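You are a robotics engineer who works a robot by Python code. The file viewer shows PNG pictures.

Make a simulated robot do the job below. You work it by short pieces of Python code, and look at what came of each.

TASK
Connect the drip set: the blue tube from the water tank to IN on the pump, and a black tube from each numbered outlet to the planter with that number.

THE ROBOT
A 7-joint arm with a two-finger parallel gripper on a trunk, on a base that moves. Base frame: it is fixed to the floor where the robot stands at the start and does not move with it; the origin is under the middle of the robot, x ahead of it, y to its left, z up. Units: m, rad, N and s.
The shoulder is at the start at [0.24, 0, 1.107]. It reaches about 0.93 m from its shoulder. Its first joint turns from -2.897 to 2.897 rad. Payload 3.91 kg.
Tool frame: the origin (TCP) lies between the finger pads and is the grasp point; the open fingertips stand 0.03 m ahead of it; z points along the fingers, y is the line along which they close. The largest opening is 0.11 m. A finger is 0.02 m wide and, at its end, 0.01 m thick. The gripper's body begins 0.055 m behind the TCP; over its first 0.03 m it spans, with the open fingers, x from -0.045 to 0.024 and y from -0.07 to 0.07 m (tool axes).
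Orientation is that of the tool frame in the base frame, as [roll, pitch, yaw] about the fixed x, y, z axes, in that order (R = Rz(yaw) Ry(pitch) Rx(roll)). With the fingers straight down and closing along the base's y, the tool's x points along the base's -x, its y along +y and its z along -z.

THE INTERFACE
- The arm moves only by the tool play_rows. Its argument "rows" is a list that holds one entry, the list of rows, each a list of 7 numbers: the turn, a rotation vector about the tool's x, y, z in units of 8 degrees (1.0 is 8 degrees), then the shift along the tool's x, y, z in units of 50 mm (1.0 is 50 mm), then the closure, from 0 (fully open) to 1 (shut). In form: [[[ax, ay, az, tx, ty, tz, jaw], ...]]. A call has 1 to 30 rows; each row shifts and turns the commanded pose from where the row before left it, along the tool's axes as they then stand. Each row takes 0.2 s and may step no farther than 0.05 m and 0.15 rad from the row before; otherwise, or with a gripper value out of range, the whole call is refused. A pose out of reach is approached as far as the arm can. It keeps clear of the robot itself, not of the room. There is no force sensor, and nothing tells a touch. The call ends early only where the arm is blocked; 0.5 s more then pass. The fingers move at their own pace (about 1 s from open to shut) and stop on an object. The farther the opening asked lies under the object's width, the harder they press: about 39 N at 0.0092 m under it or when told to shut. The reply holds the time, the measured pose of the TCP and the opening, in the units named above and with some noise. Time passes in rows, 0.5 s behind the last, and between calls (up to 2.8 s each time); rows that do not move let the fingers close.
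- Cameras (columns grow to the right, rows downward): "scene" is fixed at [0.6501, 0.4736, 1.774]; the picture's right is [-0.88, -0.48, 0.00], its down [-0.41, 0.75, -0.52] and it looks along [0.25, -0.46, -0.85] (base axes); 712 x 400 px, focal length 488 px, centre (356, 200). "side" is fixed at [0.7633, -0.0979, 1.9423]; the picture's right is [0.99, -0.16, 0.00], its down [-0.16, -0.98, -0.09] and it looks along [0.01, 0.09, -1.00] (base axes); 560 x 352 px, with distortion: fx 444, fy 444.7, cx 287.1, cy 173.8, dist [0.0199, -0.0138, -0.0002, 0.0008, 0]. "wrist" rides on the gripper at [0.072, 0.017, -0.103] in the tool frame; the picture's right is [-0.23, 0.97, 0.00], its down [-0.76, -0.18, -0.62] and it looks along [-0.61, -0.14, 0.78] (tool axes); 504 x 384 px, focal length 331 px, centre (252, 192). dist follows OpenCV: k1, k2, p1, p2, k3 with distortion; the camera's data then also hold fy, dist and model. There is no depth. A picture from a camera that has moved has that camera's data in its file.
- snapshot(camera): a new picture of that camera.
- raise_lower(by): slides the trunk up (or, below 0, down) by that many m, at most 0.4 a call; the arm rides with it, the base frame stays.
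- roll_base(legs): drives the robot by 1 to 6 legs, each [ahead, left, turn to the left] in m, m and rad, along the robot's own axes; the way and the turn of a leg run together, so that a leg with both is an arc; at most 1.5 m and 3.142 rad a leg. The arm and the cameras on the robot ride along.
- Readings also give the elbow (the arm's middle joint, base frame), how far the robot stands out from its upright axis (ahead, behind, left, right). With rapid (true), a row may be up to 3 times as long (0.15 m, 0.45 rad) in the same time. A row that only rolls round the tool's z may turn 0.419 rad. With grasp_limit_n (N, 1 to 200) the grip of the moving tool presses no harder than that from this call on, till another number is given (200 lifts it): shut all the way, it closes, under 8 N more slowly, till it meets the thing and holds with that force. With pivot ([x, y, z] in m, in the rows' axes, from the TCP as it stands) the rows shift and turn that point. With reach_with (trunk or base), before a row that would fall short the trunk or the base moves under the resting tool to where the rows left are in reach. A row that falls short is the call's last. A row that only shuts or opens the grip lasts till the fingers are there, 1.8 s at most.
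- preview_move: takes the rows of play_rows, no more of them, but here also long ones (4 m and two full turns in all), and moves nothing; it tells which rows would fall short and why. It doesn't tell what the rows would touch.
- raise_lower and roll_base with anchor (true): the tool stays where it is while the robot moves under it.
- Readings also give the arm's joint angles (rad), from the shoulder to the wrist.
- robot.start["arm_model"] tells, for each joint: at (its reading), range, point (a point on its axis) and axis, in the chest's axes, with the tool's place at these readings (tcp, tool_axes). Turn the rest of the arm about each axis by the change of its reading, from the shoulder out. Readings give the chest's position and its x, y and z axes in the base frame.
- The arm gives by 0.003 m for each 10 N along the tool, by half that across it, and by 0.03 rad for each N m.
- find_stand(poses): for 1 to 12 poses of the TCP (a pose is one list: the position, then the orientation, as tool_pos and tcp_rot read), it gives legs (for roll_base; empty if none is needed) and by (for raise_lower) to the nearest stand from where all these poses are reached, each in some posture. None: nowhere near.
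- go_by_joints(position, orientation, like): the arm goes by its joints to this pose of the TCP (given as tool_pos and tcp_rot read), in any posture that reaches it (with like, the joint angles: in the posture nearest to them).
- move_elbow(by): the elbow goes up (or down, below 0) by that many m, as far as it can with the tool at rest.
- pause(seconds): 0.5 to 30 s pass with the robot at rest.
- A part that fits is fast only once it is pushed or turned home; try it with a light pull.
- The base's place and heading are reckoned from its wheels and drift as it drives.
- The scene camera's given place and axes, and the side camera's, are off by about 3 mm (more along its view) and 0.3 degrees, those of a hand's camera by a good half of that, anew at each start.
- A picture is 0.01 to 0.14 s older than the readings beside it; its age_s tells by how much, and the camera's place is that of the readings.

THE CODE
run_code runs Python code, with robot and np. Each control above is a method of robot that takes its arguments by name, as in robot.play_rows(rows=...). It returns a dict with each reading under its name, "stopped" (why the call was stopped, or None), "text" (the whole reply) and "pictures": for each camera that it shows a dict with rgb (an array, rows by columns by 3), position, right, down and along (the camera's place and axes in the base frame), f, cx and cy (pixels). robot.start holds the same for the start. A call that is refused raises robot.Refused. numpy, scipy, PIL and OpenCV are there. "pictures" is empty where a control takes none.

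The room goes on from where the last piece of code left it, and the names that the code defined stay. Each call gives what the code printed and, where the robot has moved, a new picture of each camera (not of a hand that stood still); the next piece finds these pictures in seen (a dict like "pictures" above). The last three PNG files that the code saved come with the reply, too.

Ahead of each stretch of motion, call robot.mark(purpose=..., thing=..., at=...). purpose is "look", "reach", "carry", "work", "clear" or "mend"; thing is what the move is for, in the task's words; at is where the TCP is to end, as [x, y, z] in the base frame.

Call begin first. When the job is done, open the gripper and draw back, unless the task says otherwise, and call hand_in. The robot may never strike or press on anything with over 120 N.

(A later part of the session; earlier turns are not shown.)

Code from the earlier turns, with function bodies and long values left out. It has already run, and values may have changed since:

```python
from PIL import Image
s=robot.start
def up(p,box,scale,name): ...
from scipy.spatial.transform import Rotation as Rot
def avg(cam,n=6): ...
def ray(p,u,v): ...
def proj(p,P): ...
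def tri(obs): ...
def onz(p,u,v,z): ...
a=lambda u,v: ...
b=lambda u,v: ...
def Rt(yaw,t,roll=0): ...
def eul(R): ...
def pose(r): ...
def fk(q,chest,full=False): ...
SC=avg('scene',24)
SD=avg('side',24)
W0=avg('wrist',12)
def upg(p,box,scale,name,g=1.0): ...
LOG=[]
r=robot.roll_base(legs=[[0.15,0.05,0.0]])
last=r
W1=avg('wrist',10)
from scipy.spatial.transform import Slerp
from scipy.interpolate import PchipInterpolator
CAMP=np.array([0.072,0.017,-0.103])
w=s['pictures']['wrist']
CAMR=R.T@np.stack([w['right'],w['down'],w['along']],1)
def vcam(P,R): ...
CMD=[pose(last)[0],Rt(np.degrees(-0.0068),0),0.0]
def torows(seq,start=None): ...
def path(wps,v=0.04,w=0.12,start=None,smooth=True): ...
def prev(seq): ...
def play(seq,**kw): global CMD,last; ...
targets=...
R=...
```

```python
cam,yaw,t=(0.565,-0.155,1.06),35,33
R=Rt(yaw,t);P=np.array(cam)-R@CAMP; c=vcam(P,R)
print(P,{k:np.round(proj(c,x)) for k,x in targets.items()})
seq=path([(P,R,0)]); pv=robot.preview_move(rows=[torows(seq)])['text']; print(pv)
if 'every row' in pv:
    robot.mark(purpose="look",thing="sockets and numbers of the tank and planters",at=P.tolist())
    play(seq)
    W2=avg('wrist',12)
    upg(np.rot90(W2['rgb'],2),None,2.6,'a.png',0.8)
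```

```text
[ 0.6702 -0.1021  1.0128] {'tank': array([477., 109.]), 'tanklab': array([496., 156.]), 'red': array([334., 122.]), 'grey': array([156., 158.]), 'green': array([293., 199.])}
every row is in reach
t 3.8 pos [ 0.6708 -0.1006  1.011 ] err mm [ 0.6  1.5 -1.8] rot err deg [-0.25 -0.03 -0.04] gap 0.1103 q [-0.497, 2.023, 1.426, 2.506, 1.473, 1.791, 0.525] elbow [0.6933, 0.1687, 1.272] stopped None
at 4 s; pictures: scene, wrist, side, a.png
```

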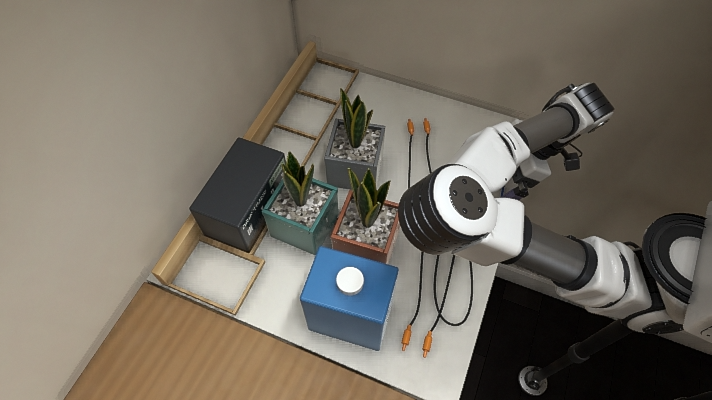

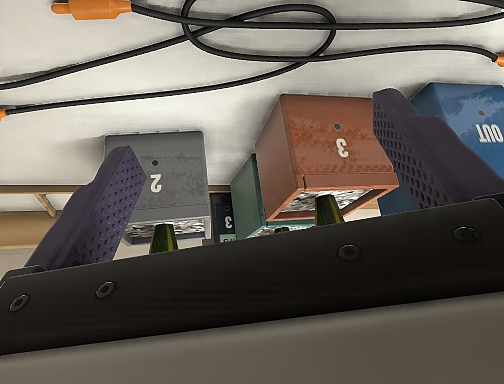

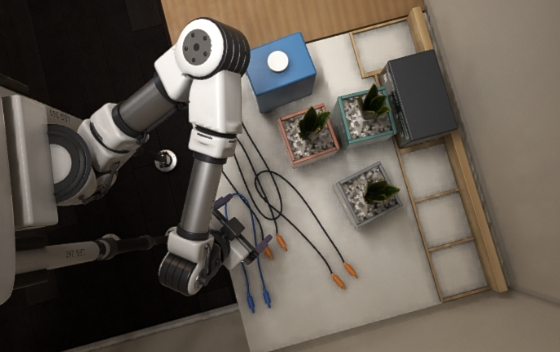

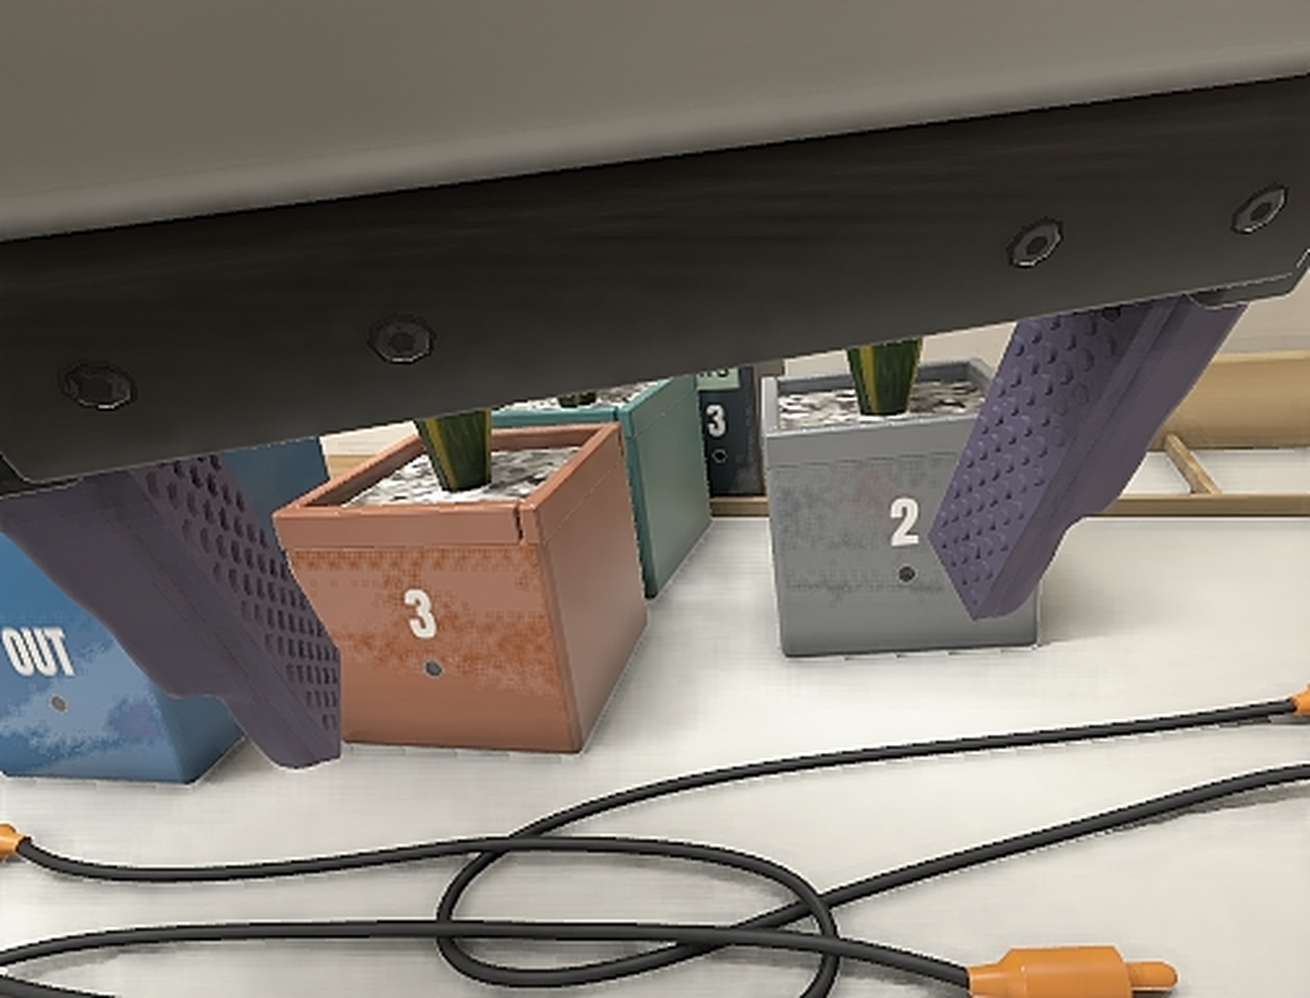

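```python
from PIL import ImageDraw
def zoom(p,box,sc,name,g=0.8,marks=None,lines=None,grid=10):
    x=np.asarray(p['rgb']).astype(float); x=(255*(np.clip(x,0,255)/255)**g).astype(np.uint8)
    im=Image.fromarray(x).crop(box); im=im.resize((im.width*sc,im.height*sc),Image.BICUBIC); d=ImageDraw.Draw(im)
    f=lambda u,v:((u+0.5-box[0])*sc,(v+0.5-box[1])*sc)
    if grid:
        for u in range(-(-box[0]//grid)*grid,box[2],grid):
            X=f(u,0)[0]; d.line([(X,0),(X,6)],fill=(255,0,0)); d.text((X+2,6),str(u),fill=(255,0,0))
        for v in range(-(-box[1]//grid)*grid,box[3],grid):
            Y=f(0,v)[1]; d.line([(0,Y),(6,Y)],fill=(255,0,0)); d.text((8,Y-5),str(v),fill=(255,0,0))
    for m in marks or []:
        X,Y=f(*m); d.line([(X-5,Y),(X+5,Y)],fill=(0,255,0)); d.line([(X,Y-5),(X,Y+5)],fill=(0,255,0))
    for l in lines or []:
        d.line([f(*q) for q in l],fill=(0,255,0))
    im.save(name)
zoom(W2,(230,80,410,240),7,'a.png')
zoom(W2,(90,120,260,250),7,'b.png')
zoom(W2,(390,70,504,180),9,'c.png')
```

```text
at 4 s; pictures: a.png, b.png, c.png
```

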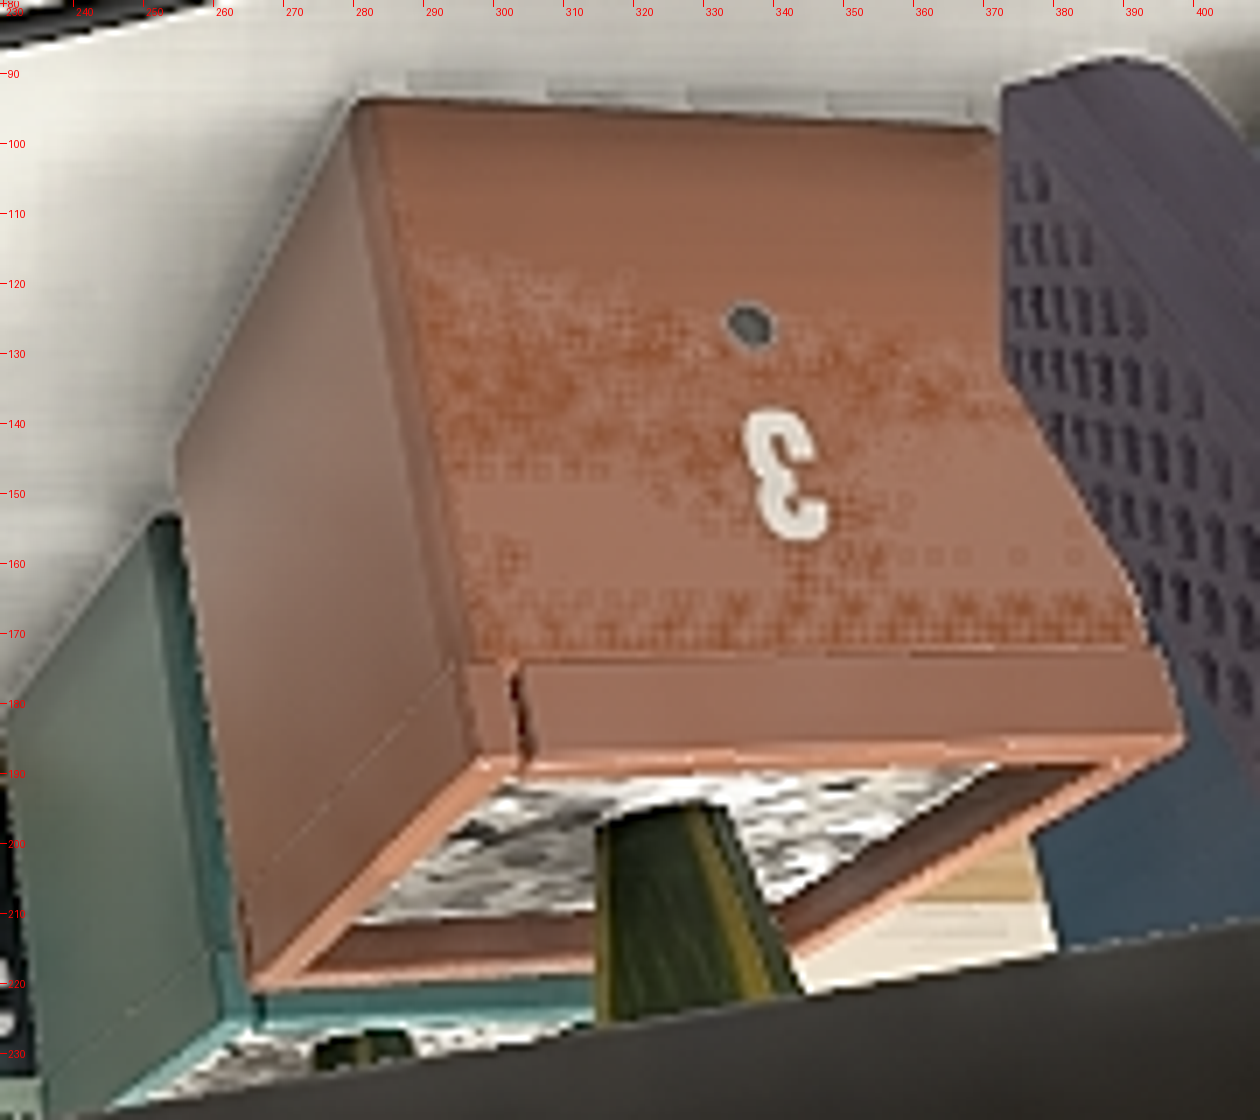

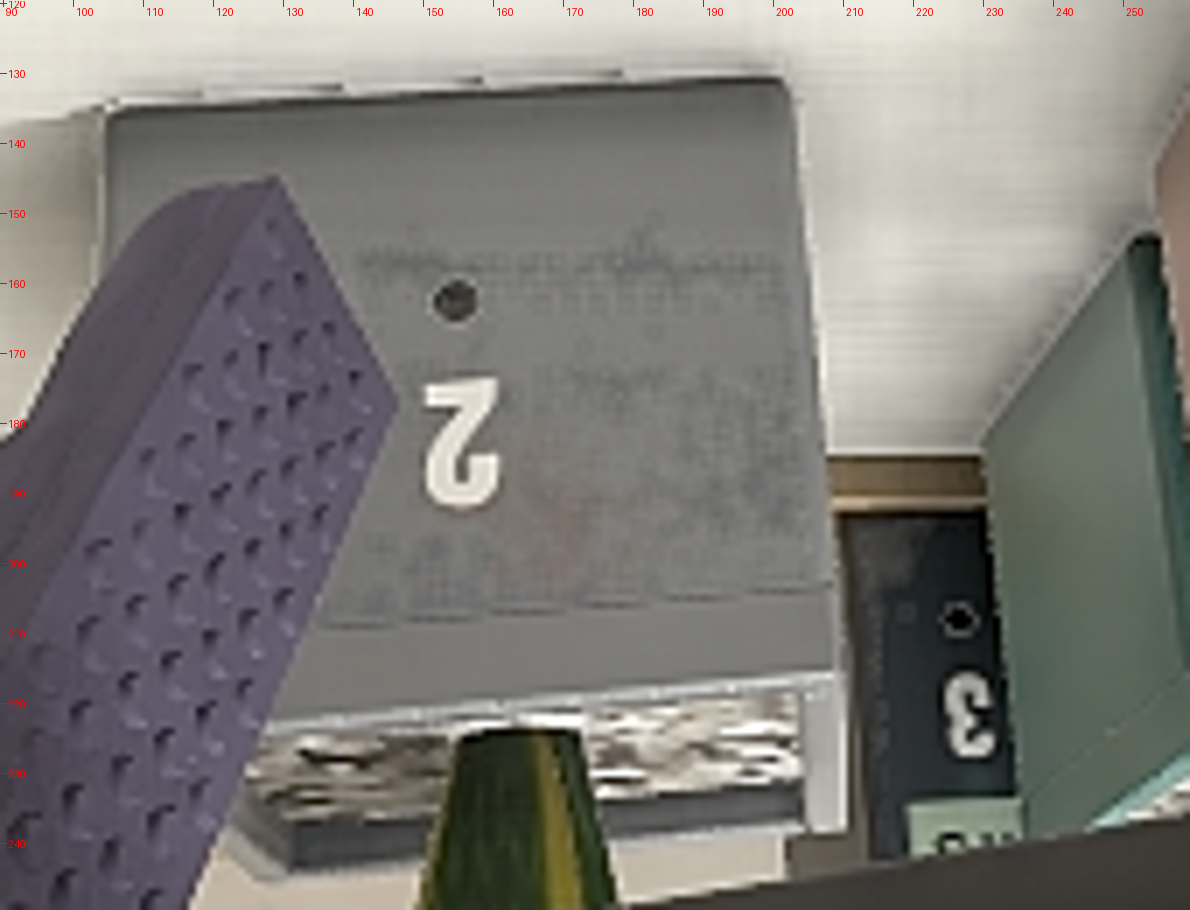

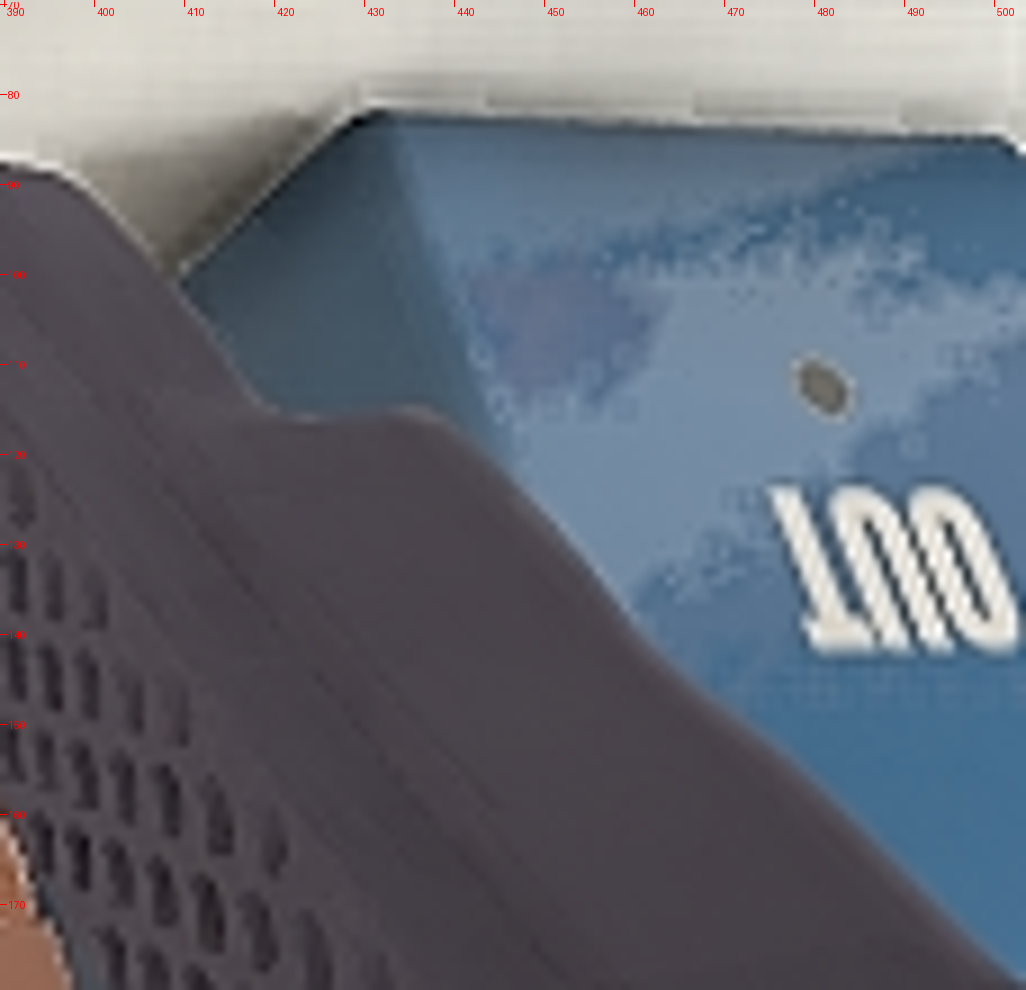

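```python
from scipy.optimize import least_squares
def zoom(p,box,sc,name,g=0.8,marks=None,lines=None,grid=10,ret=False):
    x=np.asarray(p['rgb']).astype(float); x=(255*(np.clip(x,0,255)/255)**g).astype(np.uint8)
    box=tuple(int(b) for b in box)
    im=Image.fromarray(x).crop(box); im=im.resize((im.width*sc,im.height*sc),Image.BICUBIC); d=ImageDraw.Draw(im)
    f=lambda u,v:((u-box[0])*sc,(v-box[1])*sc)
    if grid:
        for u in range(-(-box[0]//grid)*grid,box[2],grid):
            X=f(u,0)[0]; d.line([(X,0),(X,6)],fill=(255,0,0)); d.text((X+2,6),str(u),fill=(255,0,0))
        for v in range(-(-box[1]//grid)*grid,box[3],grid):
            Y=f(0,v)[1]; d.line([(0,Y),(6,Y)],fill=(255,0,0)); d.text((8,Y-5),str(v),fill=(255,0,0))
    for m in (marks if marks is not None else []):
        X,Y=f(*m); d.line([(X-5,Y),(X+5,Y)],fill=(0,255,0)); d.line([(X,Y-5),(X,Y+5)],fill=(0,255,0))
    for l in lines or []:
        d.line([f(*q) for q in l],fill=(0,255,0))
    if ret: return im
    im.save(name)
def adj(p,x):
    q=dict(p); R=Rot.from_rotvec(x[3:6]).as_matrix(); q['position']=p['position']+x[:3]
    for k in ['right','down','along']: q[k]=R@p[k]
    return q
def bp(o,sx,sy,sz):
    c,s_=np.cos(o['yaw']),np.sin(o['yaw']); a,b=sx*o['d']/2,sy*o['w']/2
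    return np.array([o['x']+c*a-s_*b,o['y']+s_*a+c*b,o['z']+sz*o['h']])
def boxlines(p,o):
    L=[]
    for sz in (0,1): L.append([proj(p,bp(o,a,b,sz)) for a,b in [(-1,-1),(-1,1),(1,1),(1,-1),(-1,-1)]])
    for a in(-1,1):
        for b in(-1,1): L.append([proj(p,bp(o,a,b,0)),proj(p,bp(o,a,b,1))])
    return L
A=lambda u,v:('SC',140+u/3,30+v/3)
B=lambda u,v:('SD',170+u/3.2,v/3.2)
A7=lambda u,v:('SC',225+u/7,130+v/7)
B5=lambda u,v:('SD',250+u/5,30+v/5)
Wa=lambda u,v:('W2',230+u/7,80+v/7); Wb=lambda u,v:('W2',90+u/7,120+v/7); Wc=lambda u,v:('W2',390+u/9,70+v/9)
W_1=lambda u,v:('W1',u/2.4,v/2.4); W_0=lambda u,v:('W0',u/2,v/2)
cor=[('tank',1,1,1,[A(482,806),B(416,101)]),('tank',-1,1,1,[A(728,878),B(224,173)]),('tank',-1,-1,1,[A(776,713),B(277,305)]),('tank',1,-1,1,[A(540,650),B(469,234)]),
('tank',-1,-1,0,[Wc(385,108),B(289,362)]),('tank',-1,1,0,[Wc(1020,136),A(718,963)]),('tank',1,1,0,[A(506,903)]),('tank',1,-1,0,[B(453,302)]),
('pump',1,1,1,[A(149,538),B(843,159)]),('pump',-1,1,1,[A7(92,682),B5(692,157)]),('pump',-1,-1,1,[A7(413,157),B5(806,554)]),('pump',1,-1,1,[A7(92,52),B5(1037,492)]),('pump',-1,1,0,[A7(165,865)]),
('green',1,1,1,[A7(260,570),B5(676,281)]),('green',-1,1,1,[A7(605,718),B5(440,335)]),('green',-1,-1,1,[A7(790,405),B5(497,567),Wa(222,1018)]),('green',1,-1,1,[B5(735,514)]),('green',-1,1,0,[A7(630,874)]),('green',1,1,0,[A7(320,745)]),('green',-1,-1,0,[Wa(160,508)]),
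('red',1,1,1,[A7(740,750),B5(367,365)]),('red',-1,1,1,[A7(1130,866),B5(137,443),Wa(1187,745)]),('red',-1,-1,1,[A7(1248,522),B5(217,675),Wa(484,765)]),('red',1,-1,1,[B5(448,594),Wa(248,993)]),('red',-1,-1,0,[Wa(358,95)]),('red',1,-1,0,[Wa(173,452)]),
('grey',1,1,1,[A7(696,196),B5(650,655)]),('grey',-1,1,1,[A7(1062,256),B5(430,768),Wb(840,675)]),('grey',-1,-1,1,[A(737,288),B5(540,983)]),('grey',1,-1,1,[A(585,265),B5(764,877),Wb(265,884)]),('grey',-1,1,0,[Wb(791,76)]),('grey',-1,-1,0,[Wb(104,114)])]
ports=[('red',Wa(750,326)),('grey',Wb(455,300)),('tank',Wc(823,388))]
free={'blue1':[A(1073,363),B(310,953),W_1(594,132),W_0(612,324)],'blue2':[A(1125,378),B(259,969),W_1(557,40),W_0(598,273)],
'B1':[A(945,453),B(356,773),W_1(880,188)],'B2':[A(998,458),B(310,799),W_1(844,114)],'C1':[A(812,293),B(577,864),W_1(730,471)],'C2':[A(860,290),B(538,899),W_1(684,434)],
'A1':[A(800,921),B(210,311)],'A2':[A(863,938),B(161,328)]}
names=['tank','pump','green','red','grey']
def unpack(x):
    cams={'SC':adj(SC,x[0:6]),'SD':adj(SD,x[6:12]),'W0':adj(W0,x[12:18]),'W1':W1,'W2':W2}
    zt=x[18]; O={}
    for i,n in enumerate(names):
        O[n]=dict(x=x[19+3*i],y=x[20+3*i],yaw=x[21+3*i],z=zt)
    O['tank'].update(d=x[34],w=x[35],h=x[36]);O['pump'].update(d=x[37],w=x[38],h=x[39])
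    for n in names[2:]: O[n].update(d=x[40],w=x[41],h=x[42])
    F={n:np.array([x[45+2*i],x[46+2*i],zt+0.007]) for i,n in enumerate(free)}
    return cams,O,F
def res(x):
    cams,O,F=unpack(x); r=[]
    for n,a,b,c,obs in cor:
        for cn,u,v in obs: r+=list((proj(cams[cn],bp(O[n],a,b,c))-[u,v])/0.5)
    for n,(cn,u,v) in ports:
        P=bp(O[n],-1,0,0)+[0,0,x[43] if n!='tank' else x[44]]; r+=list((proj(cams[cn],P)-[u,v])/0.3)
    for n,obs in free.items():
        for cn,u,v in obs: r+=list((proj(cams[cn],F[n])-[u,v])/0.7)
    sg=np.array([.006]*3+[.008]*3)
    r+=list(x[0:6]/sg)+list(x[6:12]/sg)+list(x[12:18]/np.array([.004,.004,.0005,.001,.001,.006]))
    return np.array(r)
x0=np.r_[np.zeros(18),0.86, .798,.216,.2, 1.106,.114,.087, .979,.089,.05, .842,.068,.17, .952,-.084,.3, .134,.095,.168,.105,.184,.112,.106,.106,.105,.04,.04,
 .688,-.286,.649,-.29,.742,-.16,.706,-.175,.895,-.254,.862,-.274,.687,.204,.648,.196]
sol=least_squares(res,x0,loss='soft_l1'); X=sol.x; CAMS,O,F=unpack(X)
print('rms',np.sqrt(np.mean(res(X)**2)));print(X[:18].reshape(3,6)); print('zt',X[18],'port h',X[43:45])
for n in O: print(n,{k:round(float(v),4) for k,v in O[n].items()},np.degrees(O[n]['yaw']))
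print(F)
zoom(CAMS['W2'],(90,70,504,260),3,'a.png',lines=sum([boxlines(W2,O[n]) for n in names],[]),grid=0)
zoom(CAMS['SC'],(180,100,420,360),4,'b.png',lines=sum([boxlines(CAMS['SC'],O[n]) for n in names],[]),grid=0)
zoom(CAMS['SD'],(230,20,470,240),5,'c.png',lines=sum([boxlines(CAMS['SD'],O[n]) for n in names],[]),grid=0)
```

```text
rms 0.7359575550979168
[[-0.0002 -0.0002 -0.0076 -0.0028  0.0009 -0.0043]
 [ 0.0008  0.0015 -0.0026 -0.0003 -0.0029 -0.0001]
 [ 0.0037  0.0017  0.      0.     -0.0001  0.0019]]
zt 0.860796335191285 port h [0.0371 0.0368]
tank {'x': 0.7979, 'y': 0.2162, 'yaw': 0.2052, 'z': 0.8608, 'd': 0.1356, 'w': 0.0951, 'h': 0.1668} 11.754958104034191
pump {'x': 1.1053, 'y': 0.1135, 'yaw': 0.1033, 'z': 0.8608, 'd': 0.1048, 'w': 0.1855, 'h': 0.1109} 5.921251233852478
green {'x': 0.9783, 'y': 0.0901, 'yaw': 0.0638, 'z': 0.8608, 'd': 0.1078, 'w': 0.1079, 'h': 0.103} 3.6565453561714985
red {'x': 0.8424, 'y': 0.0693, 'yaw': 0.1735, 'z': 0.8608, 'd': 0.1078, 'w': 0.1079, 'h': 0.103} 9.938065462191734
grey {'x': 0.9523, 'y': -0.0845, 'yaw': 0.3078, 'z': 0.8608, 'd': 0.1078, 'w': 0.1079, 'h': 0.103} 17.634470924960098
{'blue1': array([ 0.6875, -0.2844,  0.8678]), 'blue2': array([ 0.6485, -0.2895,  0.8678]), 'B1': array([ 0.7421, -0.1619,  0.8678]), 'B2': array([ 0.7056, -0.1762,  0.8678]), 'C1': array([ 0.893 , -0.2524,  0.8678]), 'C2': array([ 0.8601, -0.2737,  0.8678]), 'A1': array([0.6877, 0.2035, 0.8678]), 'A2': array([0.6492, 0.1952, 0.8678])}
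at 4 s; pictures: a.png, b.png, c.png
```

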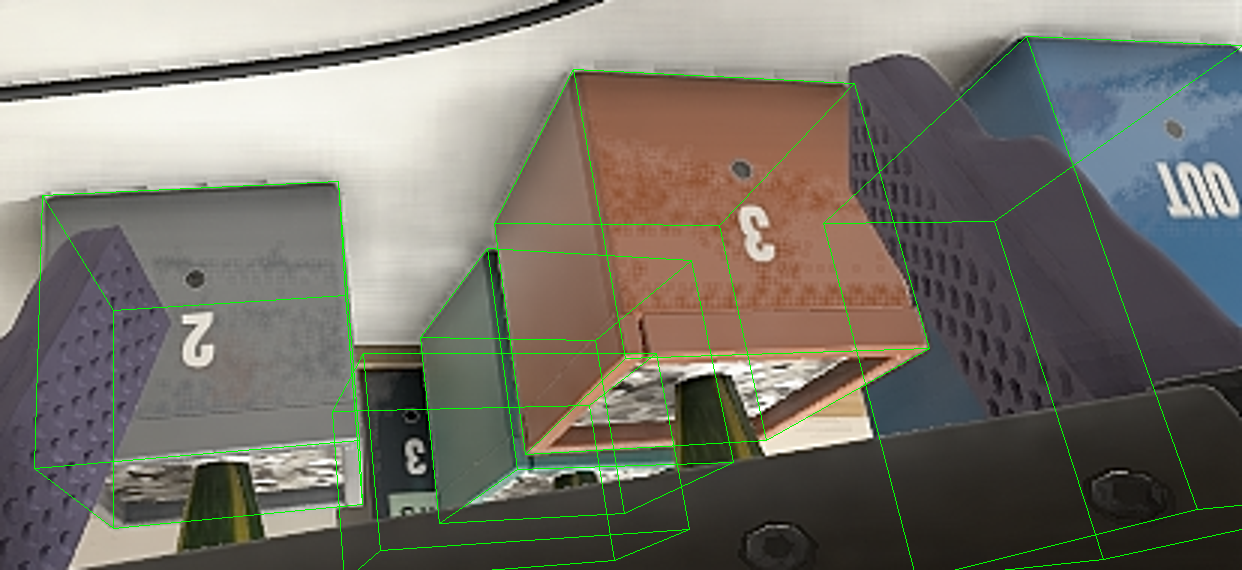

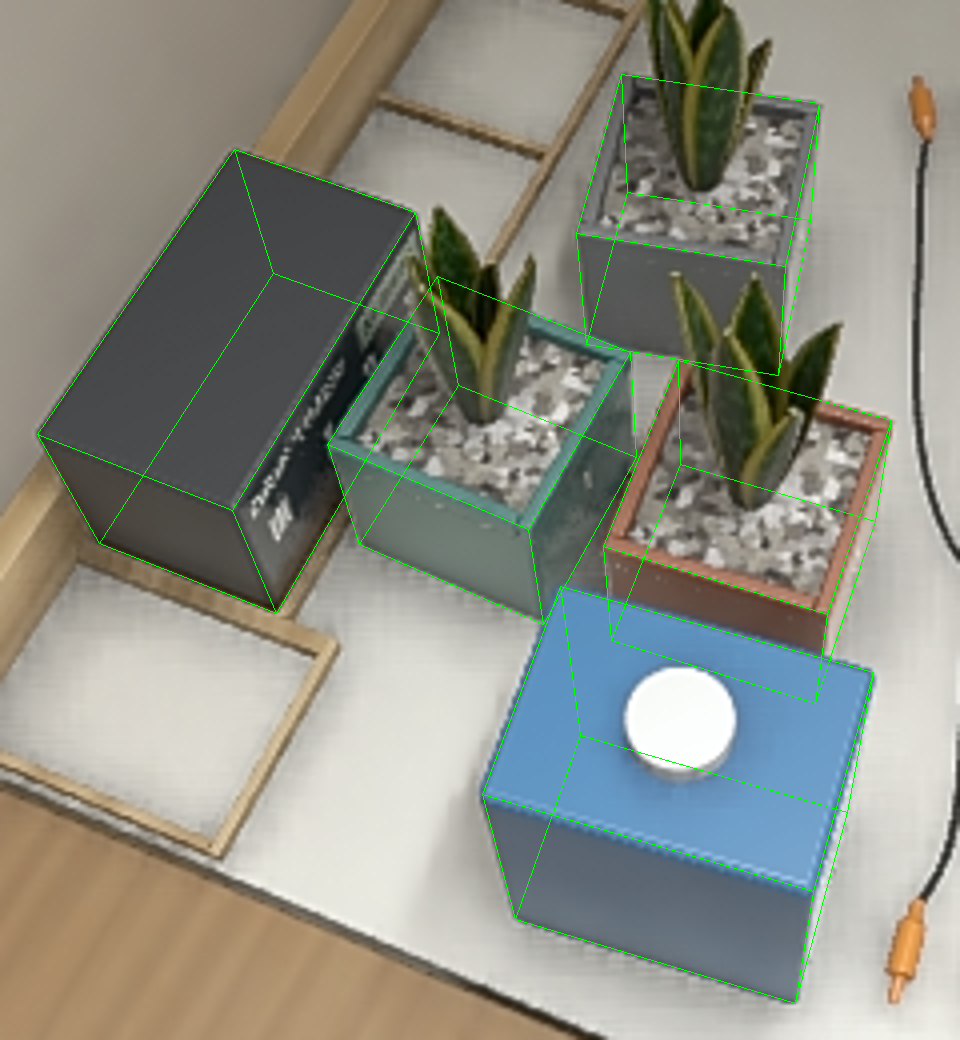

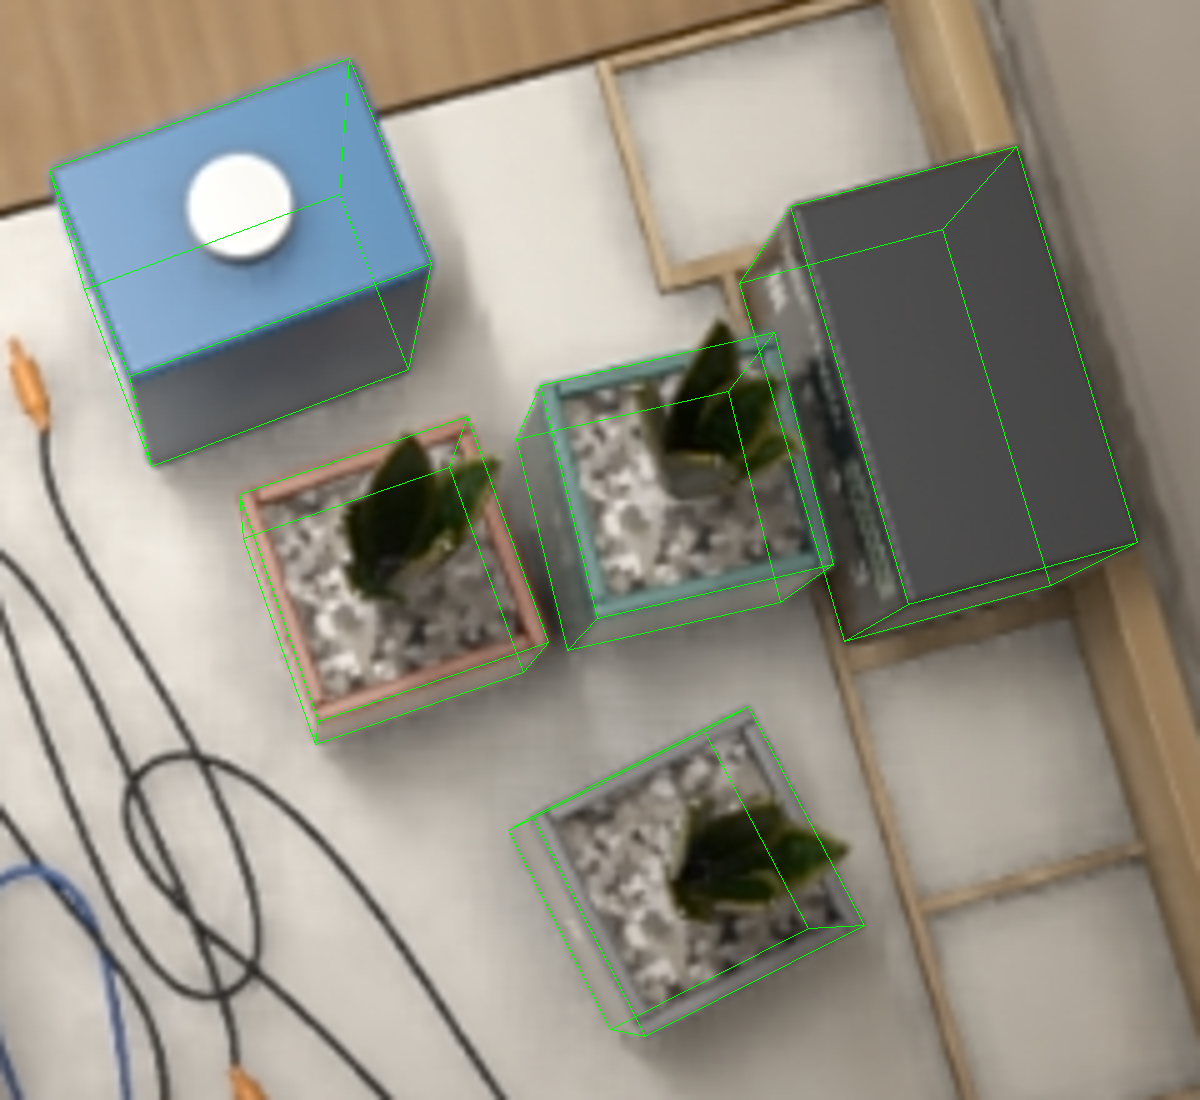

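```python
def snap(cam,n=10):
    p=avg(cam,n)
    if cam=='scene': return adj(p,X[0:6])
    if cam=='side': return adj(p,X[6:12])
    return p
S2=snap('scene');D2=snap('side')
zoom(D2,(140,180,300,320),7,'a.png',g=0.5)
zoom(W1,(190,0,400,110),6,'b.png')
zoom(W2,(30,0,340,110),4,'c.png')
cS,cD=CAMS['SC'],CAMS['SD']
def onface(p,u,v,o):
    n=np.array([np.cos(o['yaw']),np.sin(o['yaw']),0]); c=bp(o,-1,0,0); q,d=ray(p,u,v)
    P=q+d*((c-q)@n)/(d@n); return P,(P-c)@np.array([-n[1],n[0],0]),P[2]-o['z']
print('port3',onface(W2,*Wb(958,620)[1:],O['pump']),'label3',onface(W2,*Wb(968,716)[1:],O['pump']))
for n,(u,v) in {'IN':(177,707),'1':(260,545),'2':(332,425)}.items(): print(n,onface(cS,*A7(u,v)[1:],O['pump']))
for n,(u,v) in {'IN':(137,250),'1':(192,435),'2':(243,598),'3':(287,760)}.items(): print(n,onface(cD,370+u/9,50+v/9,O['pump']))
T=lambda a,b:tri([(CAMS[a[0]],a[1],a[2]),(CAMS[b[0]],b[1],b[2])])
for n,(a_,b_) in {'g1':(A7(422,290),B5(622,270)),'g2':(A7(403,243),B5(678,325)),'g3':(A7(452,152),B5(700,395)),'g4':(A7(617,237),B5(545,335)),
 'r1':(A7(866,268),B5(400,410)),'r2':(A7(960,372),B5(305,383)),'r3':(A7(1157,355),B5(255,530)),'r4':(A7(1005,270),B5(352,490)),'y1':(A(603,176),B5(748,798))}.items(): print(n,*T(a_,b_))
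```

```text
port3 (array([1.0603, 0.0393, 0.8978]), np.float64(-0.06920541137498577), np.float64(0.037003530202238455)) label3 (array([1.0603, 0.0394, 0.9215]), np.float64(-0.06909862543096845), np.float64(0.06073611849075866))
IN (array([1.0462, 0.1755, 0.9145]), np.float64(0.0677322270832518), np.float64(0.05366882780128279))
1 (array([1.0516, 0.1239, 0.923 ]), np.float64(0.015829194401987216), np.float64(0.06218390881738933))
2 (array([1.0561, 0.0799, 0.923 ]), np.float64(-0.02841385570849266), np.float64(0.06215476457672675))
IN (array([1.0458, 0.1797, 0.9164]), np.float64(0.0719056174572731), np.float64(0.05558433594538903))
1 (array([1.051 , 0.1288, 0.9169]), np.float64(0.02078785732050531), np.float64(0.05608877258555578))
2 (array([1.0557, 0.0839, 0.9194]), np.float64(-0.024351724812595166), np.float64(0.05855642130905625))
3 (array([1.0602, 0.0408, 0.9162]), np.float64(-0.06766480263073715), np.float64(0.05541301465883974))
g1 [0.9724 0.1211 1.1013] [array([0.1, 0.1]), array([ 0.1, -0.1])]
g2 [0.9946 0.1009 1.0811] [array([-0.2, -0.1]), array([-0.2,  0.1])]
g3 [0.9983 0.0719 1.0819] [array([-0.,  0.]), array([-0., -0.])]
g4 [0.9337 0.0962 1.1188] [array([-0.7, -0.2]), array([-0.6,  0.3])]
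r1 [0.8763 0.0769 1.1202] [array([0.2, 0.1]), array([ 0.2, -0.1])]
r2 [0.8431 0.0925 1.1213] [array([0.4, 0.1]), array([ 0.3, -0.2])]
r3 [0.816  0.0459 1.0872] [array([-0.6, -0.2]), array([-0.5,  0.2])]
r4 [0.854  0.0523 1.1046] [array([-0.6, -0.1]), array([-0.4,  0.2])]
y1 [ 0.9836 -0.0867  1.1004] [array([0.1, 0.1]), array([ 0.1, -0. ])]
at 4 s; pictures: a.png, b.png, c.png
```

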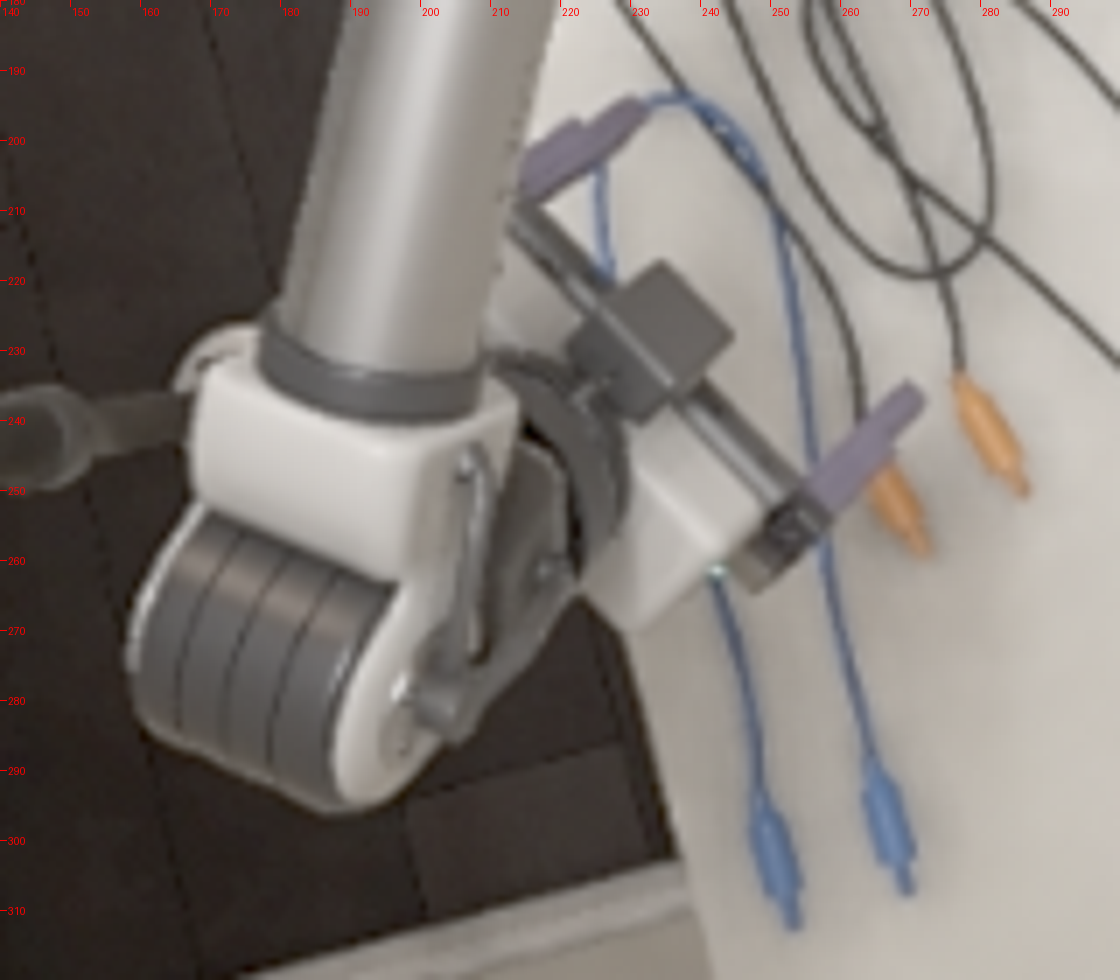

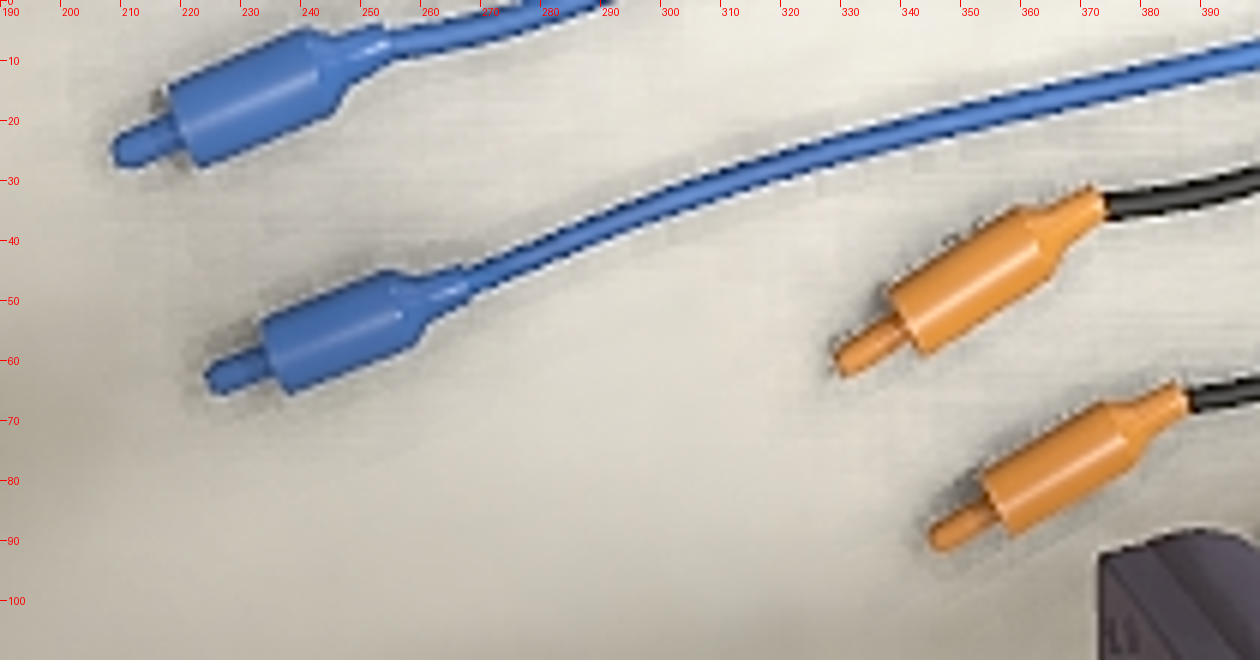

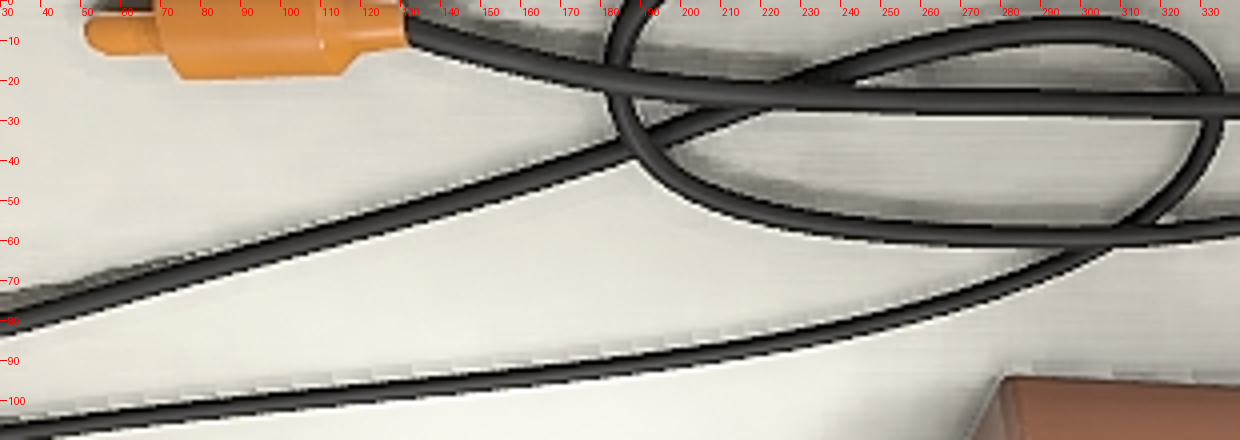

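```python
ZT=X[18]
def w1(u,v,z=0.0068): return onz(W1,190+u/6,v/6,ZT+z)
for n,q in {'B2':[(836,369),(905,323),(1036,241),(1101,203)],'B1':[(930,545),(997,504),(1121,433),(1183,397)],'blue1':[(205,384),(272,360),(403,310),(466,284)],'blue2':[(112,155),(183,128),(322,72),(388,43)]}.items():
    Q=[w1(*a) for a in q]; d=Q[0]-Q[3]
    print(n,'len',[round(np.linalg.norm(Q[i]-Q[i+1])*1e3,1) for i in range(3)],'heading',np.degrees(np.arctan2(d[1],d[0])),'shoulder',Q[1])
print('dia',np.linalg.norm(w1(888,291)-w1(923,356)),np.linalg.norm(w1(260,321)-w1(287,395)),'nose',np.linalg.norm(w1(232,357)-w1(243,389)),np.linalg.norm(w1(860,336)-w1(874,362)))
# camera-in-tool from the logged readings
for r,w in [(s,W0),(LOG[0],W1),(LOG[1],W2)]:
    p,R=pose(r); print(R.T@(w['position']-p), np.degrees(Rot.from_matrix(R.T@np.stack([w['right'],w['down'],w['along']],1)@CAMR.T).as_rotvec()))
TC=vcam(np.zeros(3),np.eye(3))
m=[proj(TC,[x,y,0.03]) for x in(.01,-.01) for y in (.0551,-.0551)]
print(m)
ln=[[proj(TC,[x,y,z]) for z in (0.03,-0.03)] for x in(.01,-.01) for y in (.0551,-.0551)]
zoom(W0,(350,75,470,215),8,'a.png',marks=m,lines=ln,g=0.6)
zoom(W0,(60,130,180,270),8,'b.png',marks=m,lines=ln,g=0.6)
zoom(W1,(255,155,335,220),14,'c.png')
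```

```text
B2 len [np.float64(13.5), np.float64(24.2), np.float64(11.4)] heading -69.77916006117847 shoulder [ 0.7092 -0.188   0.8676]
B1 len [np.float64(13.5), np.float64(23.8), np.float64(11.5)] heading -69.64554929360244 shoulder [ 0.7457 -0.1738  0.8676]
blue1 len [np.float64(12.8), np.float64(24.6), np.float64(11.7)] heading -83.38417338071422 shoulder [ 0.6893 -0.2974  0.8676]
blue2 len [np.float64(12.7), np.float64(24.5), np.float64(11.5)] heading -83.76276726618322 shoulder [ 0.65   -0.3019  0.8676]
dia 0.0135126686815887 0.013427523717561897 nose 0.005799278501812049 0.005446024956309341
[ 0.071   0.0158 -0.1027] [-0.  0. -0.]
[ 0.0719  0.0185 -0.1025] [0.0591 0.0002 0.0526]
[ 0.0734  0.016  -0.1038] [0.0417 0.1129 0.0869]
[array([375.6137,  88.8345]), array([129.0051, 141.9133]), array([375.5533, 131.2045]), array([147.2475, 176.3626])]
at 4 s; pictures: a.png, b.png, c.png
```

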